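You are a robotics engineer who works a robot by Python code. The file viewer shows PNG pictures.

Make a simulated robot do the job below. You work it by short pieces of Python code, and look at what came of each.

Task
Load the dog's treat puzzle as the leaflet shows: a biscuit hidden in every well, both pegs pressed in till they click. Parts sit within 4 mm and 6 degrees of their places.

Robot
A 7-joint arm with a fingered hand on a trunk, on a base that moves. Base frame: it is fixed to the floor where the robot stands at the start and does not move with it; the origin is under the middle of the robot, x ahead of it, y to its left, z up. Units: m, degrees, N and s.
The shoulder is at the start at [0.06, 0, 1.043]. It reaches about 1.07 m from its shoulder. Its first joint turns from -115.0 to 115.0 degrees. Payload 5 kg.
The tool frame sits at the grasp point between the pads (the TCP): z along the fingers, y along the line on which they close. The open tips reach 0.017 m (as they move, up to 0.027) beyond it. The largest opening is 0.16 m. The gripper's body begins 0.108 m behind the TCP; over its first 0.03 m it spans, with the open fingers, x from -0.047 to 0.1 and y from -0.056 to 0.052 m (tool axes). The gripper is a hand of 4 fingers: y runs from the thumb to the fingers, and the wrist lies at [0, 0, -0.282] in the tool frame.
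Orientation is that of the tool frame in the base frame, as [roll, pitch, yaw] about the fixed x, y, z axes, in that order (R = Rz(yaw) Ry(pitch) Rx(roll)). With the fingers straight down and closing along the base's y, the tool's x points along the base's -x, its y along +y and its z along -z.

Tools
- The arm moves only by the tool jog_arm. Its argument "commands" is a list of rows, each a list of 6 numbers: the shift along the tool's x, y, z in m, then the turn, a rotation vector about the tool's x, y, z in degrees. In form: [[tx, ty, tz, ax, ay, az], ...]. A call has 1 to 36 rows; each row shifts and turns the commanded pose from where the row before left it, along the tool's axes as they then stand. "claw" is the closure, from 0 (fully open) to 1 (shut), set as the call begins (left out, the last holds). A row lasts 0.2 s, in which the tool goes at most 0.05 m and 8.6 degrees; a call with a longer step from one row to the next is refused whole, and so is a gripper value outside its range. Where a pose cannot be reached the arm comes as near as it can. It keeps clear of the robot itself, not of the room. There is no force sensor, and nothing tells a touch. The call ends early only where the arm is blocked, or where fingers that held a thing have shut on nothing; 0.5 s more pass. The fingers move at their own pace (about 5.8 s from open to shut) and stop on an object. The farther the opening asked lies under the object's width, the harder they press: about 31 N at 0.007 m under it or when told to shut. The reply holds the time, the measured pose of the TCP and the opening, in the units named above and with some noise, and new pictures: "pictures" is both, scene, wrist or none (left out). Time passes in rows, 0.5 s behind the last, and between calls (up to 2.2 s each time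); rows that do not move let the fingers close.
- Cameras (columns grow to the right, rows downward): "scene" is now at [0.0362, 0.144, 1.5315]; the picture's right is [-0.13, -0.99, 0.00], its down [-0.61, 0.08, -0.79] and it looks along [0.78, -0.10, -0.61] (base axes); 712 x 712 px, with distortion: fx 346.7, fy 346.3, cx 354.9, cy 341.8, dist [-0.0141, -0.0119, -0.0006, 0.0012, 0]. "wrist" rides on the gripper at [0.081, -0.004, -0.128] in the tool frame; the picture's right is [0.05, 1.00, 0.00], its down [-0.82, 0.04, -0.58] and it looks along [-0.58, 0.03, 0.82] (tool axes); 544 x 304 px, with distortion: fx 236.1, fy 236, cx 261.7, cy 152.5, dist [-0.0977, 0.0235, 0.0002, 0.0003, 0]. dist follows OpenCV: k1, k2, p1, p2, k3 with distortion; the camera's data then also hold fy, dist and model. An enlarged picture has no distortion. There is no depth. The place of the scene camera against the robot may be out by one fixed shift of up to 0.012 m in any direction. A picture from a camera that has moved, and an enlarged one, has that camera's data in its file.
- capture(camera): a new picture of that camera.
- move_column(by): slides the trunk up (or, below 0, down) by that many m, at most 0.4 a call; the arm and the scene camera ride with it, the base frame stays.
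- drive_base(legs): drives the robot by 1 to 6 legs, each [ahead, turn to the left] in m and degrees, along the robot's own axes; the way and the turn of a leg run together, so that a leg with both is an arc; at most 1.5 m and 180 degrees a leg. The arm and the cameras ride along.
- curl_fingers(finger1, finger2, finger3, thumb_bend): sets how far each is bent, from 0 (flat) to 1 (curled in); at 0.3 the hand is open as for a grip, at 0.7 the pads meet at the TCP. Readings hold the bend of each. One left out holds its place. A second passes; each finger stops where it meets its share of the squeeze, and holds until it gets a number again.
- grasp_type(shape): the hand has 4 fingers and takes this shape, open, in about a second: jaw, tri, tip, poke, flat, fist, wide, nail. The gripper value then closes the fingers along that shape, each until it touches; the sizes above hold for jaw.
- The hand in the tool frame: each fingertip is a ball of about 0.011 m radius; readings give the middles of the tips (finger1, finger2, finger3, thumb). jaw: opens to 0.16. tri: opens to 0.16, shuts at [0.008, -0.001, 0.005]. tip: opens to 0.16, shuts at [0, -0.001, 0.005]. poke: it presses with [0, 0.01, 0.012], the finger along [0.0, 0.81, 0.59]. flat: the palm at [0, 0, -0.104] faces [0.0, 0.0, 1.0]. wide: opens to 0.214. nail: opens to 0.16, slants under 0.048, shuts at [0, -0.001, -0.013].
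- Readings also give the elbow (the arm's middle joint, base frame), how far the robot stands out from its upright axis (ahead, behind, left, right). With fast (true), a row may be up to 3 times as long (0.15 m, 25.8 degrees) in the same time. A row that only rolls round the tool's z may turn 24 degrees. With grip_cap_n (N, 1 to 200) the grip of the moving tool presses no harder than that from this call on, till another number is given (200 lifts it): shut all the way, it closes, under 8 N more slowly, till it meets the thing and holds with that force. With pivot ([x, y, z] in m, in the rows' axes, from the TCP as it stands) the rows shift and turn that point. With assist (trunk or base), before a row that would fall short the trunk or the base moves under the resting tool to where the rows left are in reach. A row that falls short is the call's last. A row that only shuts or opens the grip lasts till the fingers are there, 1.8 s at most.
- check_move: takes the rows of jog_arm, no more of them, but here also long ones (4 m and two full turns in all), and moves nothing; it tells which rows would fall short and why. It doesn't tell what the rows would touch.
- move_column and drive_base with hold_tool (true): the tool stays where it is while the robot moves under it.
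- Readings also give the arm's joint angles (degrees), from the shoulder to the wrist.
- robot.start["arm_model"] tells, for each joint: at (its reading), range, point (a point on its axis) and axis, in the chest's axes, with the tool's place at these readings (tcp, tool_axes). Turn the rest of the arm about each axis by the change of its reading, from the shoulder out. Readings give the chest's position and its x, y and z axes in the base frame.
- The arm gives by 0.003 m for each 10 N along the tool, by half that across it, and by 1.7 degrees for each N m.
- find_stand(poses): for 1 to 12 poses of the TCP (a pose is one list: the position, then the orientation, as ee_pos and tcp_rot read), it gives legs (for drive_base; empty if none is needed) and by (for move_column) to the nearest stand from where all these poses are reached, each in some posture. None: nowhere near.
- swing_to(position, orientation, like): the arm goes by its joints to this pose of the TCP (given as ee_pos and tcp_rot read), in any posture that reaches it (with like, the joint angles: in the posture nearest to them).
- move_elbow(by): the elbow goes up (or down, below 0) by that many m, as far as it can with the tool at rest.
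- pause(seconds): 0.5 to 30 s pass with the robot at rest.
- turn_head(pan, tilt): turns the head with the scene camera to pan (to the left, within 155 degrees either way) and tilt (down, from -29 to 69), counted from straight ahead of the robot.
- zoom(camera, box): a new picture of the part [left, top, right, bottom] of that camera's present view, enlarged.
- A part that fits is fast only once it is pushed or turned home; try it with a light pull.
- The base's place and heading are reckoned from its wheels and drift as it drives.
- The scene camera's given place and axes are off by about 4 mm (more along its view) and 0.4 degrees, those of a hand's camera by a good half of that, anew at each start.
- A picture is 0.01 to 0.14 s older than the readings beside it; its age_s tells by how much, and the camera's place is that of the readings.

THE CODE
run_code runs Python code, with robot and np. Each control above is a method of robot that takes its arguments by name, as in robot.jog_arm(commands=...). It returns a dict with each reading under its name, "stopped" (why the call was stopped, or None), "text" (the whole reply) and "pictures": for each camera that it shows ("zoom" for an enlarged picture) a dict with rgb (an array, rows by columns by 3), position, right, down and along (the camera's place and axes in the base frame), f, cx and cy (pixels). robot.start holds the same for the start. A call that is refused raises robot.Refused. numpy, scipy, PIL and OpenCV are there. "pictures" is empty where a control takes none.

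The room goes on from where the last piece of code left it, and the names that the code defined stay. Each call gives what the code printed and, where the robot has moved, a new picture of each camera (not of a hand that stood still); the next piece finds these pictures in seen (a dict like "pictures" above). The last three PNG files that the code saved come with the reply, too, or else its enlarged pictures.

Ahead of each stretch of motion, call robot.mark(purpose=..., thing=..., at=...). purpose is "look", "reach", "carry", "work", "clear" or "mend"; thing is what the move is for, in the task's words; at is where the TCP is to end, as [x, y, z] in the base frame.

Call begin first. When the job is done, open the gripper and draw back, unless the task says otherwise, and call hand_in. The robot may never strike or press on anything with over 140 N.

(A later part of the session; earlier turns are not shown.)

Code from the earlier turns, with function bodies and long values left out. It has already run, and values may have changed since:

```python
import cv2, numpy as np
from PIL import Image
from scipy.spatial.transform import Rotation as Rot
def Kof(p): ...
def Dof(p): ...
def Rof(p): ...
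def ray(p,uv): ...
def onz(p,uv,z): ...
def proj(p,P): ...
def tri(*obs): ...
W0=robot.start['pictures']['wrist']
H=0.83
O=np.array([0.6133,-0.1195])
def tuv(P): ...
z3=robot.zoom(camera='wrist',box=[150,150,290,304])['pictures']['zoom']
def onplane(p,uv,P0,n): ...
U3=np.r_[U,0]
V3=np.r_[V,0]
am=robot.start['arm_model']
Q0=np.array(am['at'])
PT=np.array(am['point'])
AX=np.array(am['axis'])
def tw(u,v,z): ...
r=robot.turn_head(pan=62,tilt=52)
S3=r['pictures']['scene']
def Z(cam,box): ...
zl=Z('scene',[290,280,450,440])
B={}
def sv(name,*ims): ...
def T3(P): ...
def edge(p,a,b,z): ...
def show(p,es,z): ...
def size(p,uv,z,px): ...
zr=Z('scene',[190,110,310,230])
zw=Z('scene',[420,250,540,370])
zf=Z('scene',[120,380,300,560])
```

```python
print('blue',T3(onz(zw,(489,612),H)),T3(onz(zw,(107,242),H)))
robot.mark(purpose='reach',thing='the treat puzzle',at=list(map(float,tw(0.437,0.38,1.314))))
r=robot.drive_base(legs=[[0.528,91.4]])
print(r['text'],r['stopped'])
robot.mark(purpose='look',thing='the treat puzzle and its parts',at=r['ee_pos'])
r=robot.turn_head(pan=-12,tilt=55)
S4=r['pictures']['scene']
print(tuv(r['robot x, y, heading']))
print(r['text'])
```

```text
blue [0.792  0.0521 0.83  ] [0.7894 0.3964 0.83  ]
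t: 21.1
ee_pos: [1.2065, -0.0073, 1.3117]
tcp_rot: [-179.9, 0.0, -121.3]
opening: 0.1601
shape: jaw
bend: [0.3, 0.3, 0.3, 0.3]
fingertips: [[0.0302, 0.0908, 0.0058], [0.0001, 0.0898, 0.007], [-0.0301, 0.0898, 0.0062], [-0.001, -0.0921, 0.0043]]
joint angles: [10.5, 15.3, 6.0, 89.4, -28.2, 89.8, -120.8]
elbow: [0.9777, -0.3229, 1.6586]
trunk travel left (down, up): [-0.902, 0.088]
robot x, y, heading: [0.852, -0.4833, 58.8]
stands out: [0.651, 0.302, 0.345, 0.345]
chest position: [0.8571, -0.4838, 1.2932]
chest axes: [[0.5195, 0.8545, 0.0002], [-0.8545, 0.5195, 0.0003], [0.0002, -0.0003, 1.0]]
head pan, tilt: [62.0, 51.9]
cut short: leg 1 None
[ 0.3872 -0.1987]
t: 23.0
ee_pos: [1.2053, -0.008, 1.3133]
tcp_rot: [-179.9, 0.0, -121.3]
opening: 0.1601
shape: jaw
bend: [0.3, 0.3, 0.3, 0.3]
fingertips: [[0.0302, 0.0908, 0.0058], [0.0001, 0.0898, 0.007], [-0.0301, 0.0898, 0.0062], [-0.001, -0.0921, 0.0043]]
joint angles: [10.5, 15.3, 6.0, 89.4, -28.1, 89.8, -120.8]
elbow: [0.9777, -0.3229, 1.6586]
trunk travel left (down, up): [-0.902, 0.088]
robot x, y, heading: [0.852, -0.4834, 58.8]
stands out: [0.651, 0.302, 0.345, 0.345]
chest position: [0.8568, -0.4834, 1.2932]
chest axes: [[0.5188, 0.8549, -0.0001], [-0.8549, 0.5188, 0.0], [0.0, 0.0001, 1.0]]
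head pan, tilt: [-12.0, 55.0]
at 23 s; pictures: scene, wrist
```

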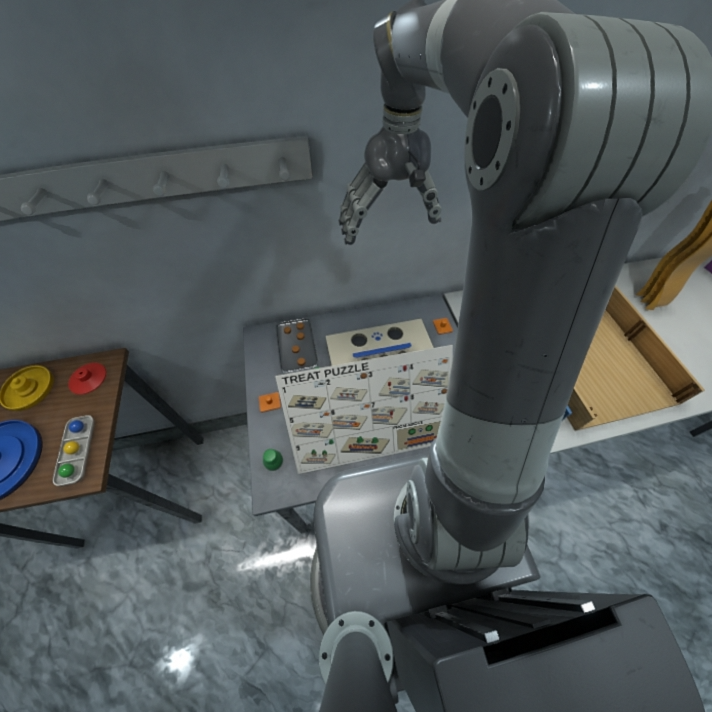

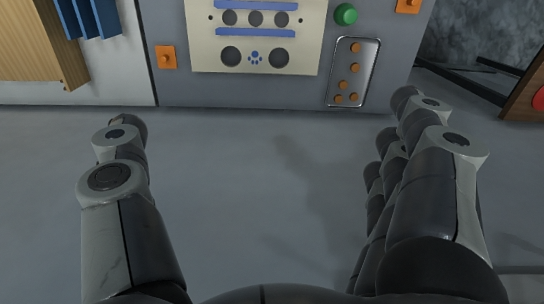

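```python
c=robot.capture(camera='wrist');print(c['text']);
ps=[robot.capture(camera='wrist')['pictures']['wrist'] for i in range(5)]
for p in ps: print(p['position'],p['along'],p['right'])
ps=[robot.capture(camera='scene')['pictures']['scene'] for i in range(3)]
for p in ps: print(p['position'],p['along'],p['right'])
C={}
C['wb']=Z('wrist',[175,0,335,89]);C['wt']=Z('wrist',[275,20,435,109])
C['sb']=Z('scene',[320,285,440,405]);C['st']=Z('scene',[255,305,345,395])
sv('a.png',np.vstack([cv2.resize(C[k]['rgb'],None,fx=2,fy=2,interpolation=cv2.INTER_CUBIC) for k in('wb','wt')]));sv('b.png',C['sb'],C['st'])
print({a:b for a,b in C['wb'].items() if a!='rgb'},C['wb']['rgb'].shape)
```

```text
taken
[ 1.1665 -0.0785  1.4414] [ 0.2725  0.5086 -0.8168] [-0.8811  0.4729  0.0006]
[ 1.1665 -0.0785  1.4414] [ 0.2725  0.5086 -0.8168] [-0.8811  0.4729  0.0006]
[ 1.1665 -0.0785  1.4414] [ 0.2725  0.5086 -0.8168] [-0.8811  0.4729  0.0006]
[ 1.1665 -0.0785  1.4414] [ 0.2725  0.5086 -0.8168] [-0.8811  0.4729  0.0006]
[ 1.1665 -0.0785  1.4414] [ 0.2725  0.5086 -0.8168] [-0.8811  0.4729  0.0006]
[ 0.7462 -0.395   1.7549] [ 0.3932  0.4176 -0.8192] [ 0.7281 -0.6855  0.    ]
[ 0.7462 -0.395   1.7549] [ 0.3932  0.4176 -0.8192] [ 0.7281 -0.6855  0.    ]
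[ 0.7462 -0.395   1.7549] [ 0.3932  0.4176 -0.8192] [ 0.7281 -0.6855  0.    ]
{'position': array([ 1.1665, -0.0785,  1.4414]), 'right': array([-0.8811,  0.4729,  0.0006]), 'down': array([0.3866, 0.7195, 0.577 ]), 'along': array([ 0.2725,  0.5086, -0.8168]), 'f': 748.2, 'cx': 294.9, 'cy': 509.9, 'age_s': 0.037} (307, 544, 3)
at 23 s; pictures: a.png, b.png
```

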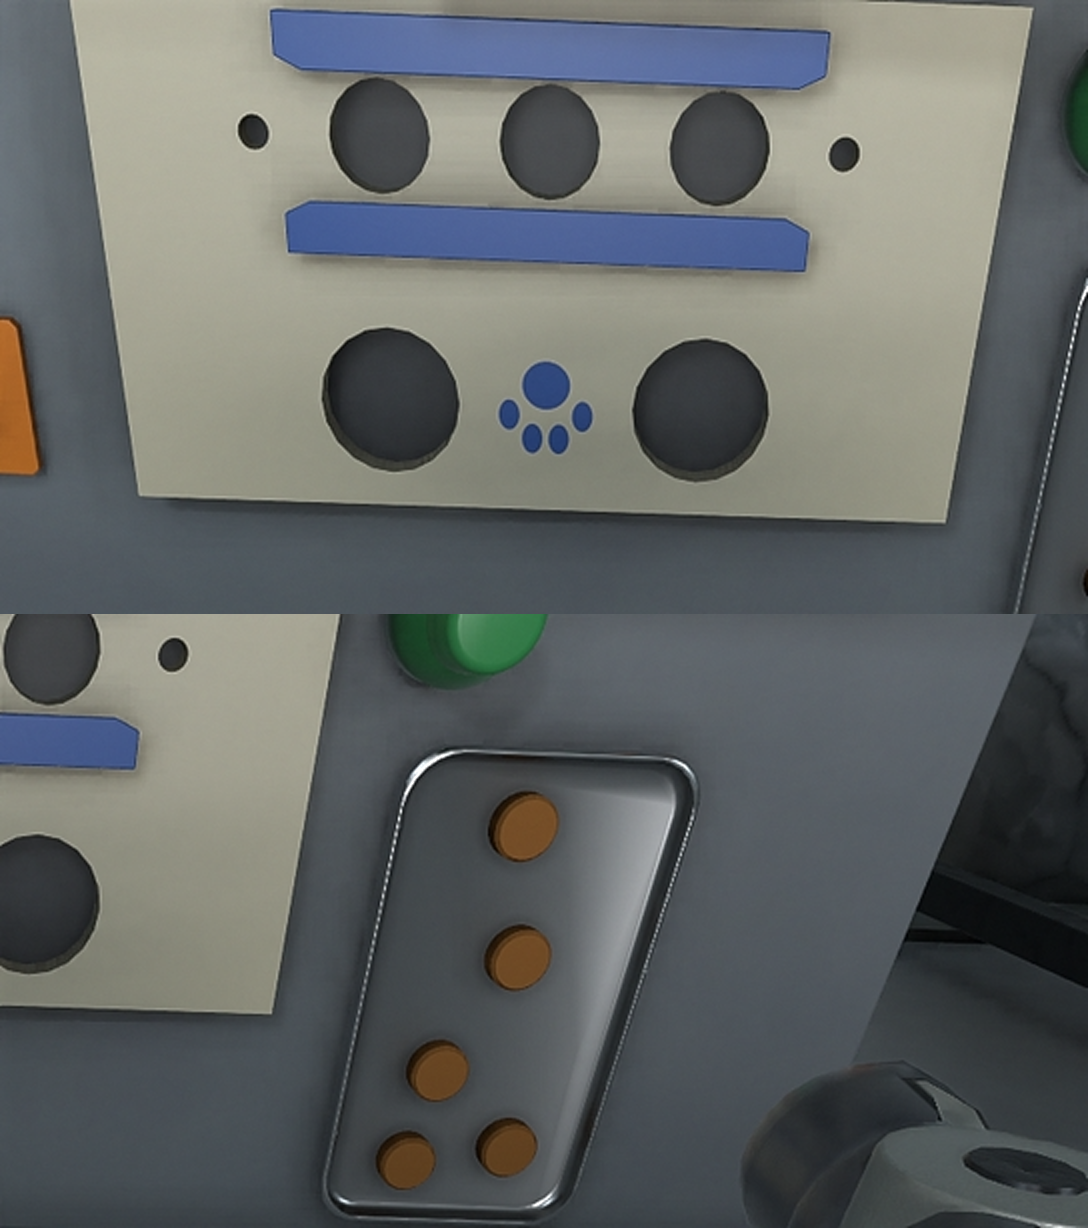

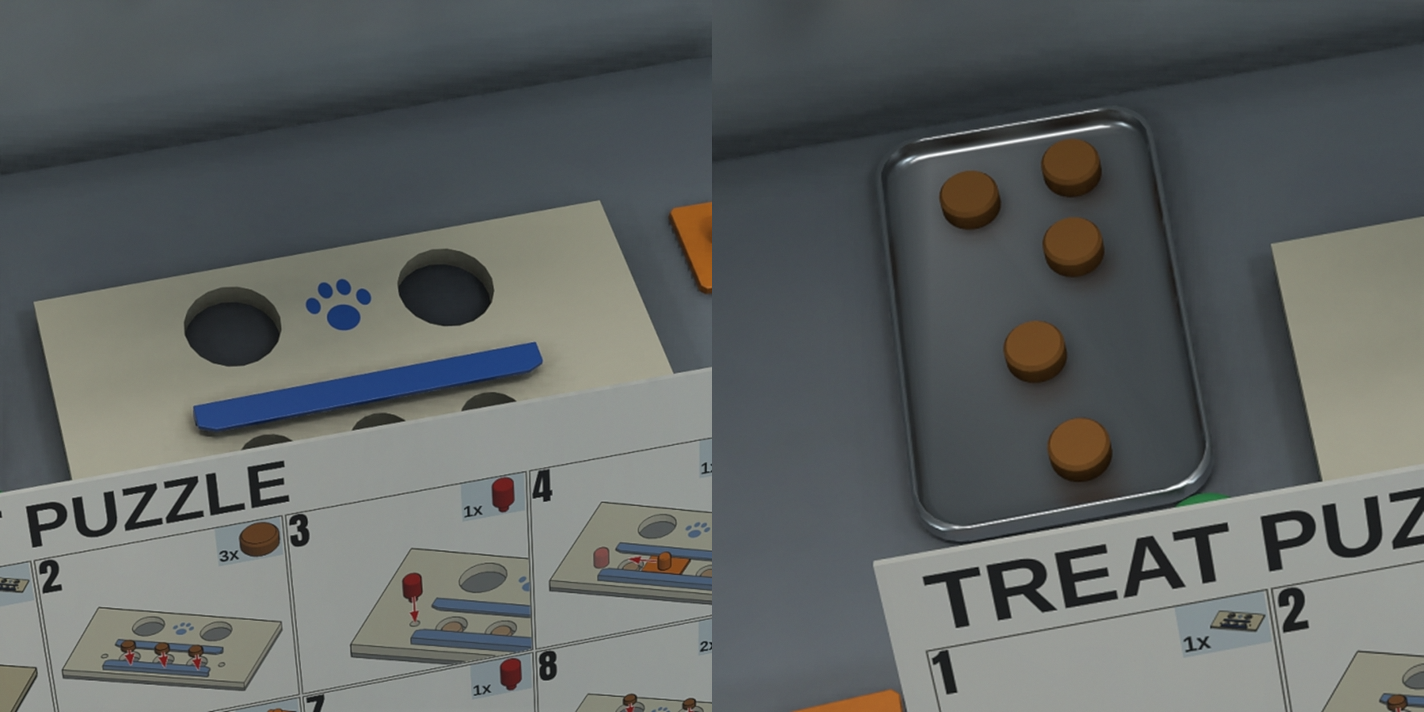

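```python
def h(x,y,s=2,y0=0): return ((x+0.5)/s-0.5,(y-y0+0.5)/s-0.5)
for n,a,b in [('bL',h(945,522),(34,301)),('bR',h(139,495),(600,200)),('paw',h(546,385),(343.5,316.5)),('railL',h(805,271),(193,406)),('railR',h(289,252),(537,343))]:
    X,e=tri((C['wb'],a),(C['sb'],b));print(n,T3(X),e,T3(onz(C['wb'],a,0.855)),T3(onz(C['sb'],b,0.855)))
for n,a,b in [('b1',h(527,824,2,614),(367,443)),('b2',h(521,957,2,614),(322,345)),('b3',h(440,1072,2,614),(361,240)),('b4',h(509,1149,2,614),(257,193)),('b5',h(408,1162,2,614),(359,161))]:
    X,e=tri((C['wt'],a),(C['st'],b));print(n,T3(X),e,T3(onz(C['wt'],a,0.845)))
for n,a in dict(hL=h(844,154),hR=h(253.5,131.5),w1=h(720,148),w2=h(550,142),w3=h(380,135),w1a=h(670,146),w1b=h(770,150),W1=h(700,410),W2=h(390,399),W1a=h(632,408),W1b=h(768,412),r1=h(799,89),r2=h(300,69),r3=h(785,219),r4=h(311,201),r5=h(830,32),r6=h(271,10),fl=h(1032,8)).items():
    print(n,T3(onz(C['wb'],a,0.855 if n[0]!='r' else 0.866)))
print('leaf',T3(onz(C['st'],(162,561),1.085)),T3(onz(S4,(298,473),0.83)))
```

```text
bL [0.3166 0.4846 0.8518] [0.0015093560110657383, 0.0015093560110658608] [0.3186 0.4827 0.855 ] [0.3152 0.4835 0.855 ]
bR [0.6344 0.4794 0.8528] [0.0037749247669052817, 0.003774924766905606] [0.63   0.4797 0.855 ] [0.6373 0.4772 0.855 ]
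paw [0.475  0.4363 0.8523] [0.0011666180495169055, 0.0011666180495171128] [0.4739 0.4362 0.855 ] [0.4754 0.4339 0.855 ]
railL [0.3827 0.3956 0.8575] [4.9937979804790734e-05, 4.993797980473107e-05] [0.3824 0.396  0.855 ] [0.3831 0.3971 0.855 ]
railR [0.5676 0.3931 0.8557] [0.003239600946062849, 0.0032396009460630704] [0.5646 0.3942 0.855 ] [0.571  0.3927 0.855 ]
b1 [0.2263 0.4157 0.8384] [0.002504884626393765, 0.0025048846263937313] [0.231 0.413 0.845]
b2 [0.2159 0.4648 0.8395] [0.002929639147327237, 0.0029296391473275576] [0.2207 0.4614 0.845 ]
b3 [0.2388 0.5112 0.842 ] [0.002763474479901446, 0.002763474479901466] [0.2423 0.5082 0.845 ]
b4 [0.2007 0.5449 0.8416] [0.0035809612740145096, 0.00358096127401447] [0.2052 0.5408 0.845 ]
b5 [0.2443 0.5504 0.844 ] [0.003001582364097389, 0.003001582364097585] [0.2471 0.5477 0.845 ]
hL [0.3729 0.3597 0.855 ]
hR [0.5732 0.3578 0.855 ]
w1 [0.4153 0.359  0.855 ]
w2 [0.473  0.3585 0.855 ]
w3 [0.5306 0.3579 0.855 ]
w1a [0.4323 0.3588 0.855 ]
w1b [0.3982 0.3591 0.855 ]
W1 [0.4165 0.4436 0.855 ]
W2 [0.5317 0.4425 0.855 ]
W1a [0.4418 0.4435 0.855 ]
W1b [0.3911 0.4438 0.855 ]
r1 [0.3915 0.3407 0.866 ]
r2 [0.5542 0.339  0.866 ]
r3 [0.3924 0.3785 0.866 ]
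r4 [0.5538 0.3769 0.866 ]
r5 [0.3832 0.3249 0.866 ]
r6 [0.562  0.3233 0.866 ]
fl [0.3169 0.3172 0.855 ]
leaf [0.1701 0.2336 1.085 ] [0.1641 0.0878 0.83  ]
at 23 s; pictures: none, as the robot has not moved
```

```python
print(W0['position'],z3['position'],W0['along'],z3['along'])
TCP0=np.array(am['tcp']);RT0=np.array(am['tool_axes']).T
AXn=AX/np.linalg.norm(AX,axis=1)[:,None]
def fk(q,ch=None):
    R=np.eye(3);t=np.zeros(3);pts=[]
    for i in range(7):
        pts.append(R@PT[i]+t)
        Ri=Rot.from_rotvec(AXn[i]*np.radians(q[i]-Q0[i])).as_matrix()
        t=t+R@(PT[i]-Ri@PT[i]);R=R@Ri
    p=R@TCP0+t;Rt=R@RT0;pts=np.array(pts)
    if ch is not None:
        cp,cR=ch;p=cp+cR@p;Rt=cR@Rt;pts=pts@cR.T+cp
    return p,Rt,pts
def chest(r): return np.array(r['chest position']),np.array(r['chest axes']).T
p,Rt,pts=fk(r['joint angles'],chest(r));print(p,r['ee_pos'],Rot.from_matrix(Rt).as_euler('xyz',degrees=True))
W4=seen['wrist'];print(W4['position'])
RTAB=np.array([U3,V3,[0,0,1]]).T; RTAB=Rot.from_matrix(RTAB).as_matrix()
def Rm(r): return Rot.from_euler('xyz',r['tcp_rot'],degrees=True).as_matrix()
for rr,w in((robot.start,W0),(r,W4)):
    print(Rm(rr).T@(w['position']-rr['ee_pos']),Rm(rr).T@Rof(w))
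# raw versus zoom consistency
for a in [h(945,522),h(139,495),h(844,154),h(253.5,131.5)]:
    print(proj(W4,onz(C['wb'],a,0.85)))
Image.fromarray(cv2.resize(W4['rgb'][0:90,180:340],None,fx=8,fy=8,interpolation=cv2.INTER_CUBIC)).save('a.png')
C['hand']=Z('scene',[320,100,470,250]);sv('b.png',C['hand'])
```

```text
[ 0.5056 -0.0577  1.1908] [ 0.5056 -0.0577  1.1908] [ 0.576   0.0304 -0.8169] [ 0.576   0.0304 -0.8169]
[ 1.206  -0.0078  1.3134] [1.2053, -0.008, 1.3133] [ 179.9809    0.026  -121.2432]
[ 1.1665 -0.0785  1.4414]
[ 0.0812 -0.0057 -0.1271] [[ 0.0536 -0.8167 -0.5745]
 [ 0.9986  0.0434  0.0314]
 [-0.0007 -0.5755  0.8179]]
[ 0.0804 -0.0037 -0.1281] [[ 0.0537 -0.8156 -0.5761]
 [ 0.9985  0.0425  0.0328]
 [-0.0023 -0.5771  0.8167]]
[[316.7798  75.1474]]
[[191.9419  71.3397]]
[[300.4342  20.3402]]
[[210.4952  17.3919]]
at 23 s; pictures: a.png, b.png
```

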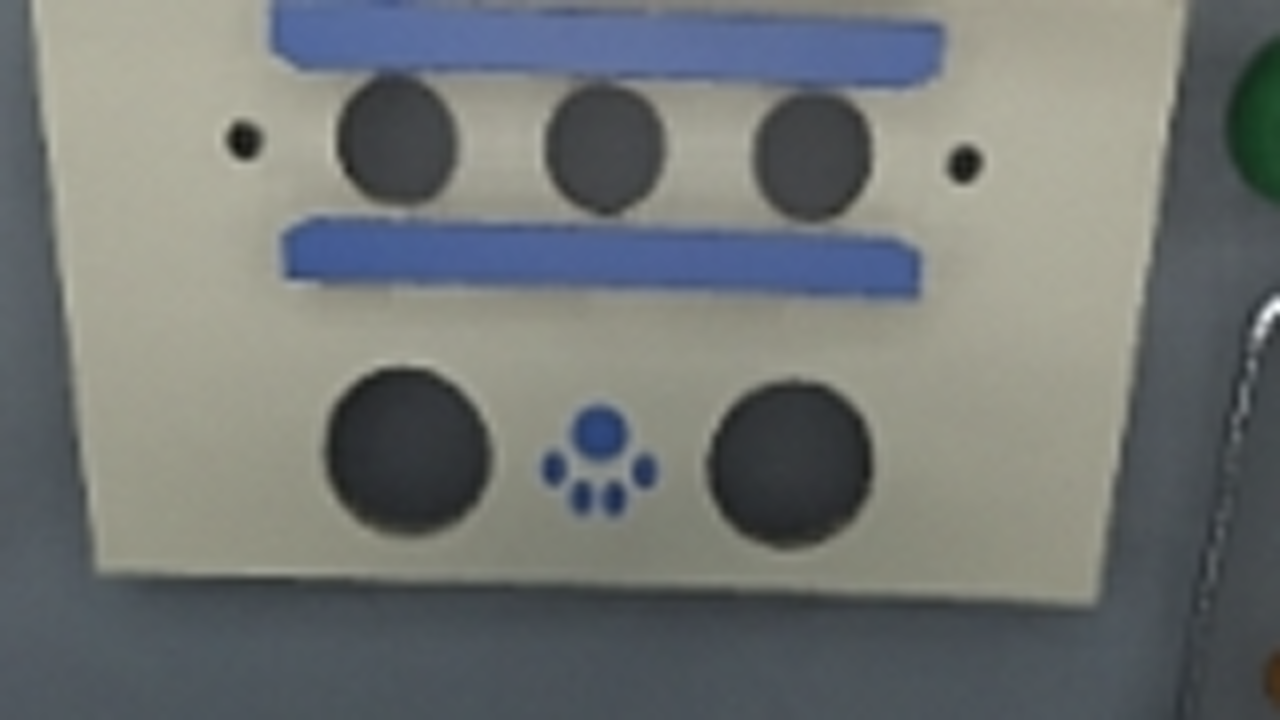

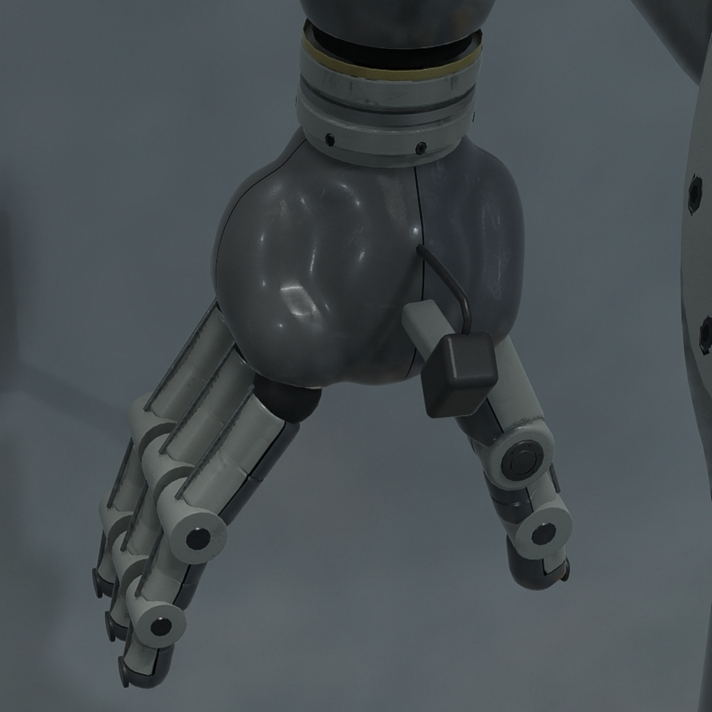

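```python
from scipy.spatial.transform import Slerp
O3=np.r_[O,0.]
def tw(u,v,z): return O3+RTAB@np.array([u,v,z],float)
def T3(P): return RTAB.T@(np.array(P,float)-O3)
def tuv(P): return T3(np.r_[P[0],P[1],0])[:2]
U3=RTAB[:,0];V3=RTAB[:,1]
RD=np.array([[0,-1,0],[-1,0,0],[0,0,-1.]])
def Ryaw(psi): return Rot.from_euler('z',psi,degrees=True).as_matrix()@RD   # table frame
PAIRS=[(robot.start,W0),(r,W4)]
def orth(M): return Rot.from_matrix(M).as_matrix()
def upd_he():
    global HE_t,HE_R
    HE_R=Rot.from_matrix([Rm(a).T@Rof(w) for a,w in PAIRS]).mean().as_matrix()
    ts=[(orth(Rof(w))@HE_R.T).T@(w['position']-a['ee_pos']) for a,w in PAIRS]+[np.array([0.081,-0.004,-0.128])]*4
    HE_t=np.mean(ts,0)
upd_he()
def toolpose(w):
    R=orth(Rof(w))@HE_R.T;p=w['position']-R@HE_t
    return T3(p),RTAB.T@R
def now(): return toolpose(robot.capture(camera='wrist')['pictures']['wrist'])
def yawof(R):
    rv=Rot.from_matrix(R@RD.T).as_euler('zyx',degrees=True);return rv
LOG=[]
def after(rr,quiet=False):
    global r
    r=rr;w=robot.capture(camera='wrist')['pictures']['wrist'];PAIRS.append((rr,{k:v for k,v in w.items() if k!='rgb'}))
    p,R=toolpose(w);LOG.append((rr,p,R))
    ex=[l for l in rr['text'].split('\n') if l.split(':')[0] not in robot.start and l.split(':')[0] not in('shape',)]
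    if not quiet: print('t',rr['t'],'p',p,'yaw/tilt',yawof(R).round(2),'open',rr['opening'],'q',rr['joint angles'],'chest',rr['chest position'][2],'stopped',rr['stopped'],ex)
    return p,R
def plan(wps,start=None,vmax=0.04,wmax=8.0,acc=0.012,blend=0.04,vend=None,v0=None,minrows=0):
    """wps: list of (pos(table), R or yaw). Returns list of poses, one per row."""
    p0,R0=start if start is not None else now()
    P=[p0]+[np.array(w[0],float) for w in wps];Rs=[R0]+[Ryaw(w[1]) if np.isscalar(w[1]) else w[1] for w in wps]
    L=[max(np.linalg.norm(P[i+1]-P[i]),np.degrees(Rot.from_matrix(Rs[i].T@Rs[i+1]).magnitude())/wmax*vmax,1e-6) for i in range(len(wps))]
    S=np.r_[0,np.cumsum(L)];sl=Slerp(S,Rot.from_matrix(Rs));P=np.array(P)
    def lin(s): return np.array([np.interp(s,S,P[:,k]) for k in range(3)])
    def pos(s):
        for i in range(1,len(S)-1):
            b=min(blend,L[i-1]*0.5,L[i]*0.5)
            if b>0 and abs(s-S[i])<b:
                t=(s-S[i]+b)/(2*b);return (1-t)**2*lin(S[i]-b)+2*t*(1-t)*P[i]+t*t*lin(S[i]+b)
        return lin(s)
    ss=np.linspace(0,S[-1],2001);m=(ss[1:]+ss[:-1])/2
    v=np.minimum(vmax,np.minimum(np.sqrt(2*acc*m),np.sqrt(2*acc*(S[-1]-m))))
    if v0: v=np.minimum(v,np.sqrt(v0[0]**2+2*acc*np.maximum(0,m-v0[1])))
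    if vend: v=np.minimum(v,np.sqrt(vend[0]**2+2*acc*np.maximum(0,S[-1]-m-vend[1])))
    tt=np.r_[0,np.cumsum(np.diff(ss)/v)];n=max(int(np.ceil(tt[-1])),minrows,1)
    sk=np.clip(np.interp(np.linspace(0,tt[-1],n+1),tt,ss),0,S[-1])
    return [(pos(s),sl(s).as_matrix()) for s in sk]
def rows_of(ps):
    return [[float(x) for x in np.r_[a[1].T@(b[0]-a[0]),Rot.from_matrix(a[1].T@b[1]).as_rotvec(degrees=True)]] for a,b in zip(ps[:-1],ps[1:])]
def go(wps,claw=None,cap=None,dry=False,pre=0,post=0,**kw):
    rows=[[0.]*6]*pre+rows_of(plan(wps,**kw))+[[0.]*6]*post
    assert len(rows)<=36,len(rows)
    if dry: print(len(rows),robot.check_move(commands=rows)['text']);return
    a={}
    if claw is not None: a['claw']=float(claw)
    if cap is not None: a['grip_cap_n']=cap
    return after(robot.jog_arm(commands=rows,**a))
def mark(purpose,thing,p): robot.mark(purpose=purpose,thing=thing,at=[float(x) for x in tw(*p)])
# keep more high-zoom views from this first stand-off
C['w_all']=[Z('wrist',b) for b in ([180,0,270,50],[245,0,335,50],[180,35,270,85],[245,35,335,85],[310,0,400,50],[310,30,400,80],[305,65,395,115],[125,30,215,80],[360,0,450,50])]
tgt=[0.228,0.413,0.98]
go([(tgt,-0.5)],dry=True,minrows=20)
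mark('reach','biscuit',[0.228,0.415,0.84])
rr=robot.grasp_type(shape='nail');print(rr['fingertips'],rr['bend'],rr['opening'])
go([(tgt,-0.5)],claw=0.775,minrows=18)
print(r['fingertips'],r['bend'])
```

```text
20 every row is in reach
fingertips at the last pose, as now bent (base frame): [[0.923, 0.145, 0.973], [0.938, 0.171, 0.973], [0.953, 0.197, 0.973], [1.096, 0.08, 0.975]]
[[0.03, 0.1223, -0.0145], [0.0001, 0.0898, 0.007], [-0.0301, 0.1229, -0.0134], [0.0, -0.0937, 0.0041]] [0.03, 0.3, 0.03, 0.28] 0.1601
t 28.0 p [0.2286 0.4127 0.9794] yaw/tilt [-0.63 -0.17 -0.22] open 0.0366 q [-11.5, 44.6, 9.1, 97.3, -22.0, 45.6, -77.2] chest 1.2932 stopped None ["joints allow a turn about the tool's z of: [330.0, -120.0]"]
[[0.0303, 0.1238, -0.0139], [-0.0005, 0.028, -0.0126], [-0.0305, 0.1241, -0.0145], [0.0007, -0.0316, -0.0137]] [0.01, 0.66, 0.01, 0.51]
at 28 s; pictures: scene, wrist, 053_zoom.png, 054_zoom.png, 055_zoom.png
```

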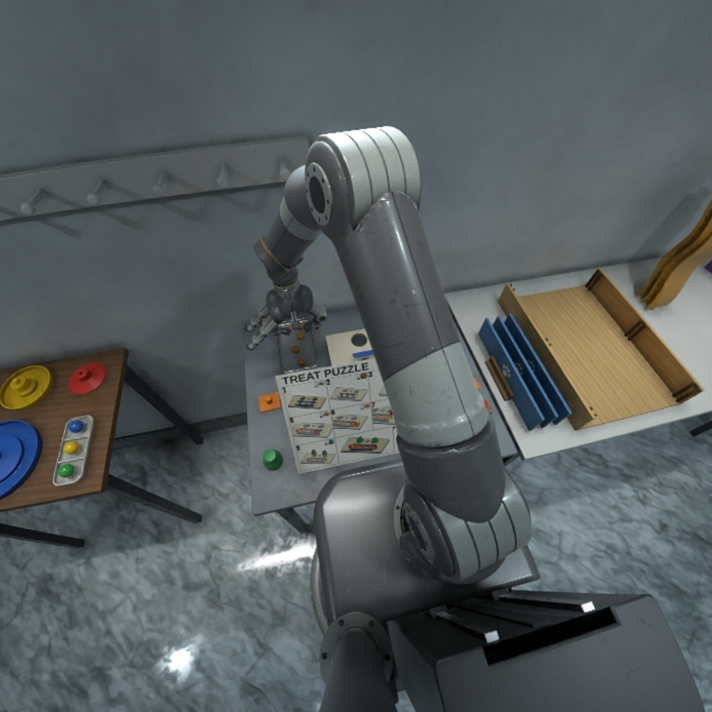

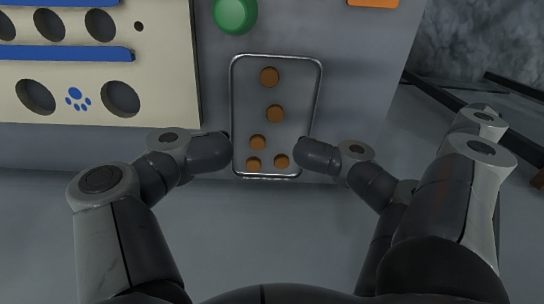

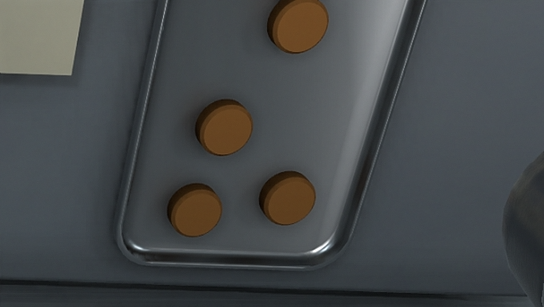

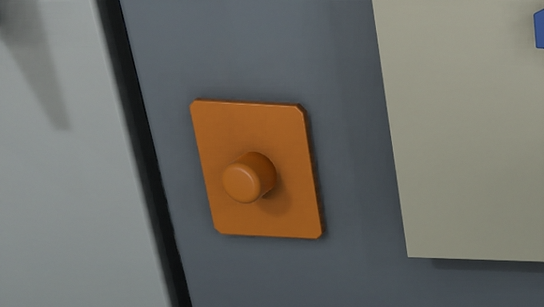

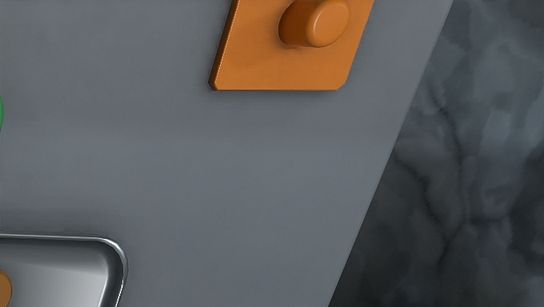

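```python
def up(p,s=2): return cv2.resize(p['rgb'] if isinstance(p,dict) else p,None,fx=s,fy=s,interpolation=cv2.INTER_CUBIC)
def svv(name,*ims,s=2): Image.fromarray(np.vstack([up(i,s) for i in ims])).save(name)
D={}
D['raw']=seen['wrist']
D['b']=Z('wrist',[0,0,220,135]);D['t']=Z('wrist',[200,45,360,135]);D['f']=Z('wrist',[185,110,345,200]);D['c']=Z('wrist',[120,0,280,90])
D['s']=Z('scene',[235,270,345,380])
svv('a.png',D['b'],D['t']);svv('b.png',D['f'],D['c']);sv('c.png',D['s'])
```

```text
at 28 s; pictures: a.png, b.png, c.png
```

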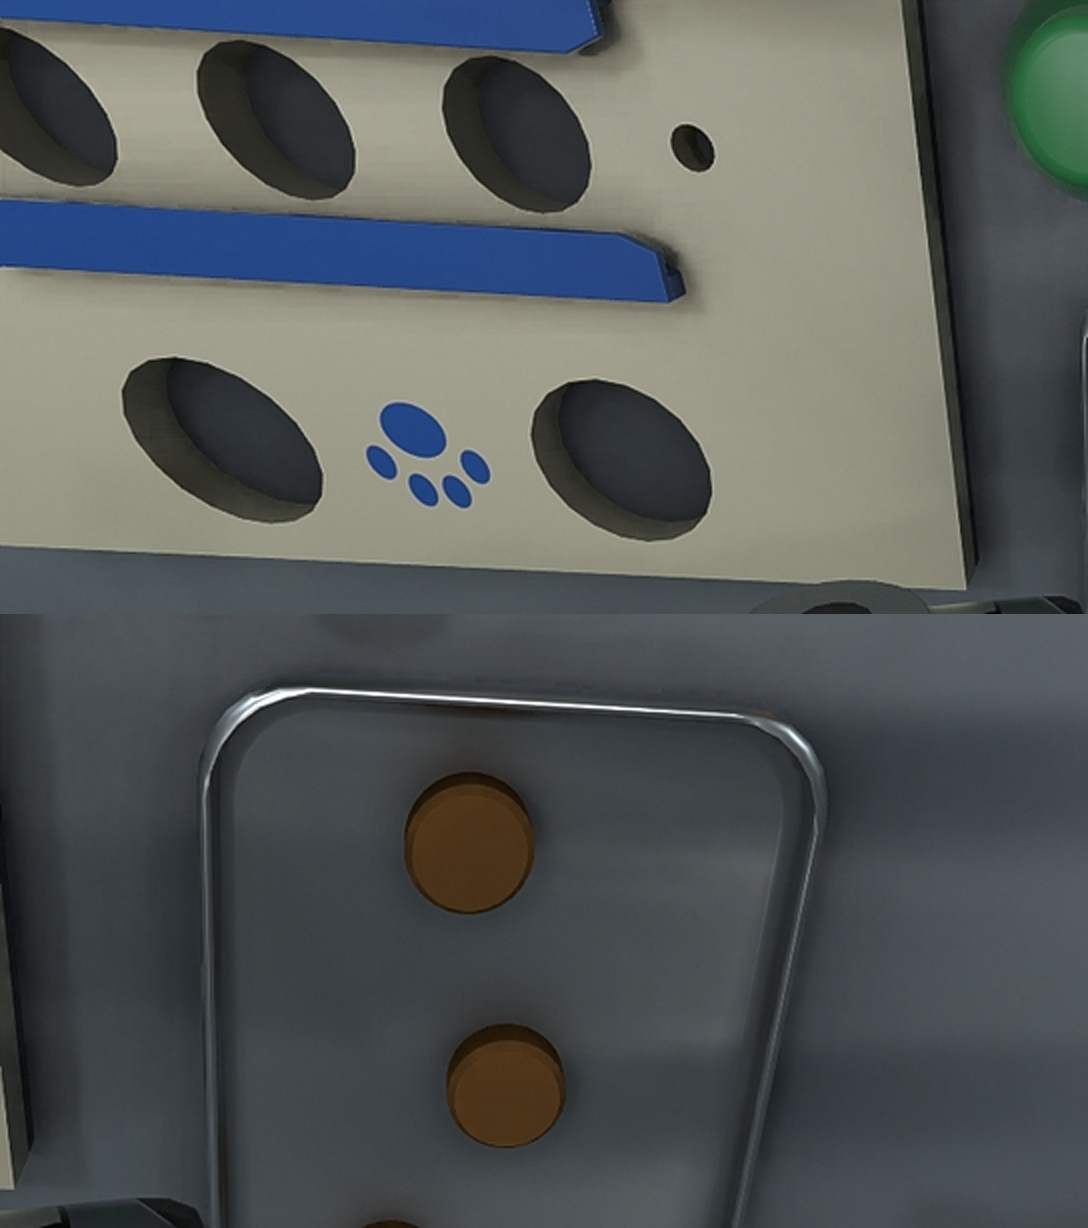

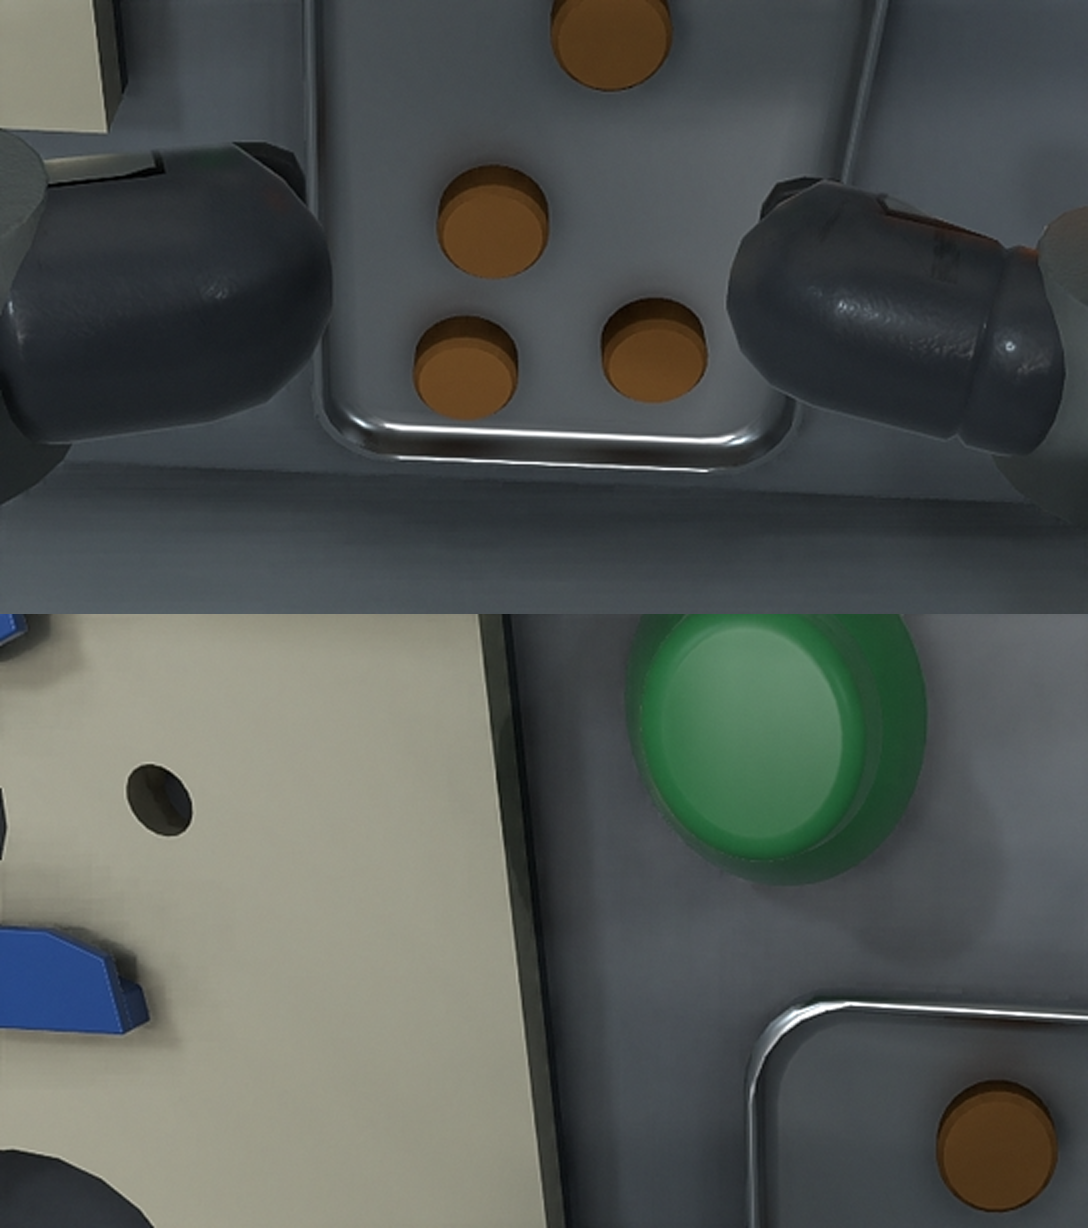

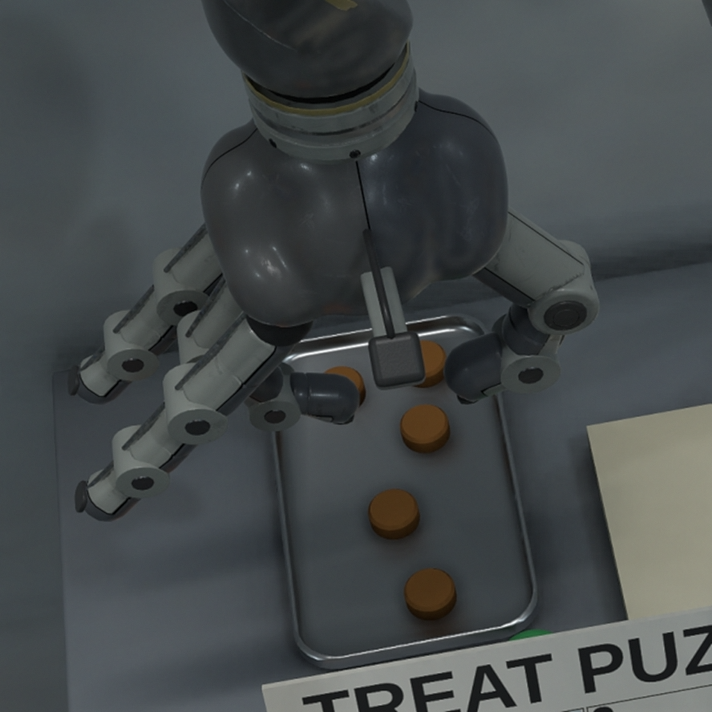

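```python
from scipy.optimize import least_squares
from scipy.ndimage import map_coordinates, gaussian_filter
def h(x,y,s=2,y0=0): return ((x+0.5)/s,(y-y0+0.5)/s)
def rays(p,uv):
    uv=np.array(uv,float).reshape(-1,1,2)
    x=cv2.undistortPointsIter(uv,Kof(p),Dof(p),None,None,(3,100,1e-9))[:,0] if hasattr(cv2,'undistortPointsIter') else cv2.undistortPoints(uv,Kof(p),Dof(p))[:,0]
    d=np.c_[x,np.ones(len(x))]@Rof(p).T@RTAB;return T3(p['position']),d
def bz(p,uv,z):
    o,d=rays(p,uv);return o+d*((z-o[2])/d[:,2])[:,None]
def pj(p,P): return proj(p,np.atleast_2d(P)@RTAB.T+O3)
def circ_edge(p,c,rad,z,w=0.004,ch=None,sign=1,n=90,ang=(0,360)):
    img=p['rgb'].astype(float);g=img.mean(2) if ch is None else img@np.array(ch,float);g=gaussian_filter(g,0.7)
    out=[];rr_=np.linspace(max(rad-w,0.0003),rad+w,81)
    for a in np.radians(np.linspace(*ang,n,endpoint=False)):
        P=np.c_[c[0]+rr_*np.cos(a),c[1]+rr_*np.sin(a),np.full(81,z)];uv=pj(p,P)
        if uv.min()<2 or uv[:,0].max()>g.shape[1]-2 or uv[:,1].max()>g.shape[0]-2: continue
        v=map_coordinates(g,[uv[:,1]-.5,uv[:,0]-.5],order=3,prefilter=False);dv=sign*np.gradient(v);k=np.argmax(dv)
        if 0<k<80: out.append(uv[k])
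    return np.array(out)
def fitc(P):
    c0=P[:,:2].mean(0);f=lambda x:np.linalg.norm(P[:,:2]-x[:2],axis=1)-x[2]
    s=least_squares(f,np.r_[c0,np.linalg.norm(P[:,:2]-c0,axis=1).mean()],loss='cauchy',f_scale=0.0002,x_scale=0.001,gtol=1e-15,ftol=1e-14,xtol=1e-14);return s.x,np.median(abs(s.fun))
def circle(p,c,rad,z,w=0.004,**kw):
    for ww in (w,0.002):
        e=circ_edge(p,c,rad,z,ww,**kw);x,res=fitc(bz(p,e,z));c=x[:2];rad=x[2]
    return x,res,pj(p,np.r_[c,z])[0]
OBS=[]  # (name, picture, pixel)
def meta(p): return {k:v for k,v in p.items() if k!='rgb'}
F={'hL':(0.0053,h(844,154),h(692,147)),'w1':(0.017,h(720,148),h(518,136)),'w2':(0.017,h(550,142),h(277,121)),'W1':(0.0255,h(700,410),h(622,462)),'W2':(0.0255,h(390,399),h(225,443)),'paw':(0.0087,h(546,385),h(413,430))}
for n,(rad,a,b) in F.items():
    o=[]
    for p,uv in((C['wb'],a),(D['b'],b)):
        x,res,px=circle(p,bz(p,uv,0.85)[0],rad,0.85,0.003);o.append((p,px));OBS.append((n,meta(p),px))
    X,e=tri(*o);print(n,T3(X),np.round(e,4),x[2],res)
for n,a,b in[('bL',h(945,522),h(967,590)),('railL',h(805,271),h(668,302)),('r3',h(785,219),h(619,233)),('r1',h(799,89),h(568,53))]:
    X,e=tri((C['wb'],a),(D['b'],b));print(n,T3(X),np.round(e,4))
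for n,a,p,b in [('b1',h(527,824,2,614),D['t'],h(469,849,2,614)),('b2',h(521,957,2,614),D['t'],h(506,1094,2,614)),('b3',h(440,1072,2,614),D['f'],h(493,233)),('b4',h(509,1149,2,614),D['f'],h(655,362)),('b5',h(408,1162,2,614),D['f'],h(466,379))]:
    X,e=tri((C['wt'],a),(p,b));print(n,T3(X),np.round(e,4))
def intool(p,uv,x):
    tp,R=toolpose(p);o,d=rays(p,uv);o=R.T@(o-tp);d=d@R;return o+d*((x-o[0])/d[:,0])[:,None]
print('joints',intool(D['raw'],[(168,137),(357,149),(100,180)],0.0125))
print('tips',intool(D['f'],[h(332,275),h(727,290),h(240,143),h(820,178)],0.0),intool(D['f'],[h(294,152),h(305,190),h(775,185),h(761,215)],0.004))
```

```text
hL [0.3677 0.3643 0.8229] [0.0014 0.0014] 0.0049066383767089935 1.482206561446292e-05
w1 [0.4126 0.3638 0.8228] [0.0014 0.0014] 0.016109005443683985 5.254625172899062e-05
w2 [0.4735 0.3632 0.8228] [0.0013 0.0013] 0.01611674734529679 5.7294295042396165e-05
W1 [0.4133 0.4533 0.8231] [0.0013 0.0013] 0.024097882456583015 9.06512020829621e-05
W2 [0.535  0.4522 0.8228] [0.0012 0.0012] 0.024101203209204756 6.107781845736578e-05
paw [0.4741 0.4448 0.8234] [0.0013 0.0013] 0.00807989598511094 0.00015276494595414716
bL [0.3099 0.4935 0.8239] [0.0013 0.0013]
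railL [0.379  0.4007 0.8343] [0.0013 0.0013]
r3 [0.3879 0.3841 0.8326] [0.0012 0.0012]
r1 [0.3872 0.3441 0.8331] [0.0013 0.0013]
b1 [0.2191 0.4198 0.8177] [0.0019 0.0019]
b2 [0.2086 0.4697 0.8188] [0.0014 0.0014]
b3 [0.2307 0.5189 0.8174] [0.0013 0.0013]
b4 [0.1922 0.5524 0.8184] [0.001 0.001]
b5 [0.2356 0.5603 0.8169] [0.0011 0.0011]
joints [[ 0.0125 -0.0514 -0.0198]
 [ 0.0125  0.0515 -0.0235]
 [ 0.0125 -0.0694 -0.0561]]
tips [[ 0.     -0.0166 -0.012 ]
 [ 0.      0.0189 -0.0116]
 [ 0.     -0.0279  0.0105]
 [ 0.      0.0306  0.0088]] [[ 0.004  -0.0215  0.0025]
 [ 0.004  -0.0197 -0.0043]
 [ 0.004   0.0243  0.0004]
 [ 0.004   0.0222 -0.0051]]
at 28 s; pictures: none, as the robot has not moved
```

```python
OBS=[]
ZB=0.823
LM={'hL':(0.3677,0.3643,0.0055),'w1':(0.4126,0.3638,0.018),'w2':(0.4735,0.3632,0.018),'w3':(0.5344,0.3626,0.018),'hR':(0.5793,0.3622,0.0055),'W1':(0.4133,0.4533,0.027),'W2':(0.535,0.4522,0.027)}
def obs_board(p,view,names=None,cam='w',w=0.004,verbose=True):
    for n,(u,v,rad) in LM.items():
        if names and n not in names: continue
        uv=pj(p,[[u+rad,v,ZB],[u-rad,v,ZB],[u,v+rad,ZB],[u,v-rad,ZB]]);hh,ww=p['rgb'].shape[:2]
        if uv.min()<4 or uv[:,0].max()>ww-4 or uv[:,1].max()>hh-4: continue
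        try: x,res,px=circle(p,(u,v),rad,ZB,w)
        except Exception as e: continue
        ok=res<0.00015 and abs(x[2]/rad-1)<0.05
        if verbose: print(view,n,x,round(res*1e3,3),ok)
        if ok: OBS.append((n,view,cam,meta(p),px))
obs_board(C['wb'],'C');[obs_board(p,'C',verbose=False) for p in C['w_all'][:4]];obs_board(D['b'],'D');obs_board(D['c'],'D');obs_board(C['sb'],'S',['W1','W2'],'s',0.012)
def addobs(n,view,p,px,cam='w'): OBS.append((n,view,cam,meta(p),np.array(px,float)))
addobs('bL','C',C['wb'],h(945,522));addobs('bL','D',D['b'],h(967,590));addobs('bL','S',C['sb'],(34.5,301.5),'s');addobs('bR','C',C['wb'],h(139,495));addobs('bR','S',C['sb'],(600.5,200.5),'s')
for n,a,p,b,s in [('b1',h(527,824,2,614),D['t'],h(469,849,2,614),(367,443)),('b2',h(521,957,2,614),D['t'],h(506,1094,2,614),(322,345)),('b3',h(440,1072,2,614),D['f'],h(493,233),(361,240)),('b4',h(509,1149,2,614),D['f'],h(655,362),(257,193)),('b5',h(408,1162,2,614),D['f'],h(466,379),(359,161))]:
    addobs(n,'C',C['wt'],a);addobs(n,'D',p,b);addobs(n,'S',C['st'],np.array(s)+.5,'s')
CAL={'w':np.zeros(9),'s':np.zeros(9)}
def corr(p,cam='w',x=None,dv=None):
    x=CAL[cam] if x is None else x;q=dict(p);R=orth(Rof(p));R2=R@Rot.from_rotvec(x[3:6],degrees=True).as_matrix()
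    q['position']=p['position']+R@x[:3]+(0 if dv is None else dv);q['right'],q['down'],q['along']=R2.T
    q['f']=p['f']*(1+x[6]);q['fy']=p.get('fy',p['f'])*(1+x[6]);q['cx']=p['cx']+x[7]*p['f'];q['cy']=p['cy']+x[8]*p['f'];q['orig']=meta(p);return q
PLANE=['hL','hR','w1','w2','w3','W1','W2','bL','bR','fL','fR']
def BA(sf=0.005,sc=0.003,verbose=True):
    global XL
    names=sorted({o[0] for o in OBS});views=sorted({o[1] for o in OBS if o[2]=='w'})
    X0=[]
    for n in names:
        o=[o for o in OBS if o[0]==n][0];X0.append(XL[n] if 'XL' in globals() and n in XL else bz(o[3],o[4],ZB)[0])
    N=len(names);x0=np.r_[CAL['w'],CAL['s'],np.ravel(X0),np.zeros(3*len(views))]
    ni=np.array([names.index(o[0]) for o in OBS]);vi=np.array([views.index(o[1]) if o[2]=='w' else -1 for o in OBS]);ci=np.array([0 if o[2]=='w' else 1 for o in OBS])
    Rs=np.array([RTAB.T@orth(Rof(o[3])) for o in OBS]);Ps=np.array([T3(o[3]['position']) for o in OBS])
    xn=np.array([[(o[4][0]-o[3]['cx'])/o[3]['f'],(o[4][1]-o[3]['cy'])/o[3]['f']] for o in OBS]);sg=np.array([0.0005 if o[0] in LM else 0.001 for o in OBS])*np.where(ci==0,1,0.5)
    pi=[i for i,n in enumerate(names) if n in PLANE]
    def f(x):
        c=x[:18].reshape(2,9);X=x[18:18+3*N].reshape(N,3);dv=np.vstack([x[18+3*N:].reshape(-1,3),np.zeros(3)])
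        Q=np.einsum('nij,ni->nj',Rs,X[ni]-Ps-dv[vi])-c[ci,:3];Rc=Rot.from_rotvec(c[:,3:6],degrees=True).as_matrix()[ci];Q=np.einsum('nij,ni->nj',Rc,Q)
        e=(Q[:,:2]/Q[:,2:]*(1+c[ci,6:7])+c[ci,7:9]-xn)/sg[:,None]
        return np.r_[e.ravel(),c[0]/[.002,.002,.003,.2,.2,.2,sf,sc,sc],c[1]/[.008,.008,.009,.35,.35,.35,sf,sc,sc],dv[:-1].ravel()/0.0002,(X[pi,2]-X[pi,2].mean())/0.00005]
    s=least_squares(f,x0,x_scale='jac');x=s.x;sd=np.sqrt(np.diag(np.linalg.pinv(s.jac.T@s.jac)))
    CAL['w']=x[:9];CAL['s']=x[9:18];XL={n:x[18+3*i:21+3*i] for i,n in enumerate(names)}
    if verbose:
        print('chi2',2*s.cost,'dof',len(s.fun)-len(x));print('w',x[:9],'\nsd',sd[:9]);print('s',x[9:18])
        for i,n in enumerate(names): print(n,XL[n],sd[18+3*i:21+3*i])
    return s
s=BA()
```

```text
C hL [0.3678 0.3629 0.0054] 0.028 True
C w1 [0.4127 0.3624 0.0178] 0.058 True
C w2 [0.4735 0.3618 0.0178] 0.052 True
C w3 [0.5343 0.3612 0.0178] 0.046 True
C hR [0.5793 0.3608 0.0054] 0.023 True
C W1 [0.4136 0.4521 0.0266] 0.067 True
C W2 [0.5352 0.4509 0.0266] 0.075 True
D hL [0.3676 0.3656 0.0054] 0.007 True
D w1 [0.4125 0.3651 0.0178] 0.065 True
D w2 [0.4734 0.3645 0.0178] 0.059 True
D W1 [0.4132 0.4546 0.0266] 0.093 True
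D W2 [0.5348 0.4534 0.0266] 0.096 True
D hL [0.3676 0.3656 0.0054] 0.018 True
S W1 [0.4216 0.4638 0.0271] 0.077 True
S W2 [0.5449 0.4615 0.0271] 0.081 True
chi2 13.837756468324354 dof 53
w [-0.      0.0001 -0.0007 -0.206  -0.1096  0.1715 -0.0002 -0.0003 -0.0025] 
sd [0.002  0.002  0.0029 0.1173 0.1168 0.1338 0.003  0.0025 0.0026]
s [-0.0019  0.0028  0.0057 -0.1918 -0.1454 -0.2538  0.002   0.0007 -0.0008]
W1 [0.4137 0.4555 0.8241] [0.0023 0.0026 0.0028]
W2 [0.5355 0.4538 0.8241] [0.0024 0.0027 0.0028]
b1 [0.2186 0.4234 0.8171] [0.0021 0.0025 0.0031]
b2 [0.2079 0.474  0.817 ] [0.0021 0.0026 0.0031]
b3 [0.2305 0.5233 0.8165] [0.0022 0.0026 0.0031]
b4 [0.1915 0.5578 0.8165] [0.0022 0.0027 0.0032]
b5 [0.2357 0.5649 0.8163] [0.0023 0.0027 0.0031]
bL [0.3105 0.4968 0.8241] [0.0022 0.0026 0.0028]
bR [0.6397 0.4922 0.8241] [0.0027 0.0029 0.0028]
hL [0.3676 0.3663 0.8241] [0.0021 0.0025 0.0028]
hR [0.5793 0.3634 0.8241] [0.0023 0.0028 0.0028]
w1 [0.4125 0.3656 0.8241] [0.0022 0.0025 0.0028]
w2 [0.4734 0.3648 0.8241] [0.0022 0.0026 0.0028]
w3 [0.5344 0.364  0.8241] [0.0023 0.0027 0.0028]
at 28 s; pictures: none, as the robot has not moved
```

```python
upd_he();print(HE_t)
def sphere_outline(pc,Xc,rad,n=72):
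    o=T3(pc['position']);d=Xc-o;L=np.linalg.norm(d);d/=L;a=np.cross(d,RTAB.T@pc['down']);a/=np.linalg.norm(a);a=-a;b=np.cross(d,a)
    t=np.linspace(0,2*np.pi,n);k=rad/L
    return pj(pc,o+d*np.sqrt(1-k*k)+k*(np.outer(np.cos(t),a)+np.outer(np.sin(t),b)))
def draw(p,curves,s=2,col=(255,255,0)):
    im=np.ascontiguousarray(up(p,s))
    for c in curves:
        cc=col
        if isinstance(c,tuple): c,cc=c
        q=np.round((np.array(c)*s-0.5)*16).astype(np.int32)
        if len(q)==1: cv2.circle(im,tuple(int(v) for v in q[0]),32,cc,-1,cv2.LINE_AA,4)
        else: cv2.polylines(im,[q],False,cc,1,cv2.LINE_AA,4)
    return im
def tips_ov(p,tips,cam='w',pose=None):
    tp,R=toolpose(p) if pose is None else pose;pc=corr(p,cam)
    return [sphere_outline(pc,tp+R@np.array(t),rad) for t,rad in zip(tips,(0.0105,0.0105,0.0105,0.0125))]
jaw_open=[[0.03,0.091,0.006],[0,0.091,0.006],[-0.03,0.091,0.006],[0,-0.093,0.004]]
sv('a.png',draw(D['f'],tips_ov(D['f'],r['fingertips'])))
im=draw(W4,tips_ov(W4,jaw_open),6);sv('b.png',im[480:1200,500:1000],im[480:1200,2100:2800])
sv('c.png',draw(D['s'],tips_ov(D['s'],r['fingertips'],'s',toolpose(D['raw'])),2)[500:1100,100:1300])
```

```text
[ 0.0809 -0.0042 -0.1278]
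at 28 s; pictures: a.png, b.png, c.png
```

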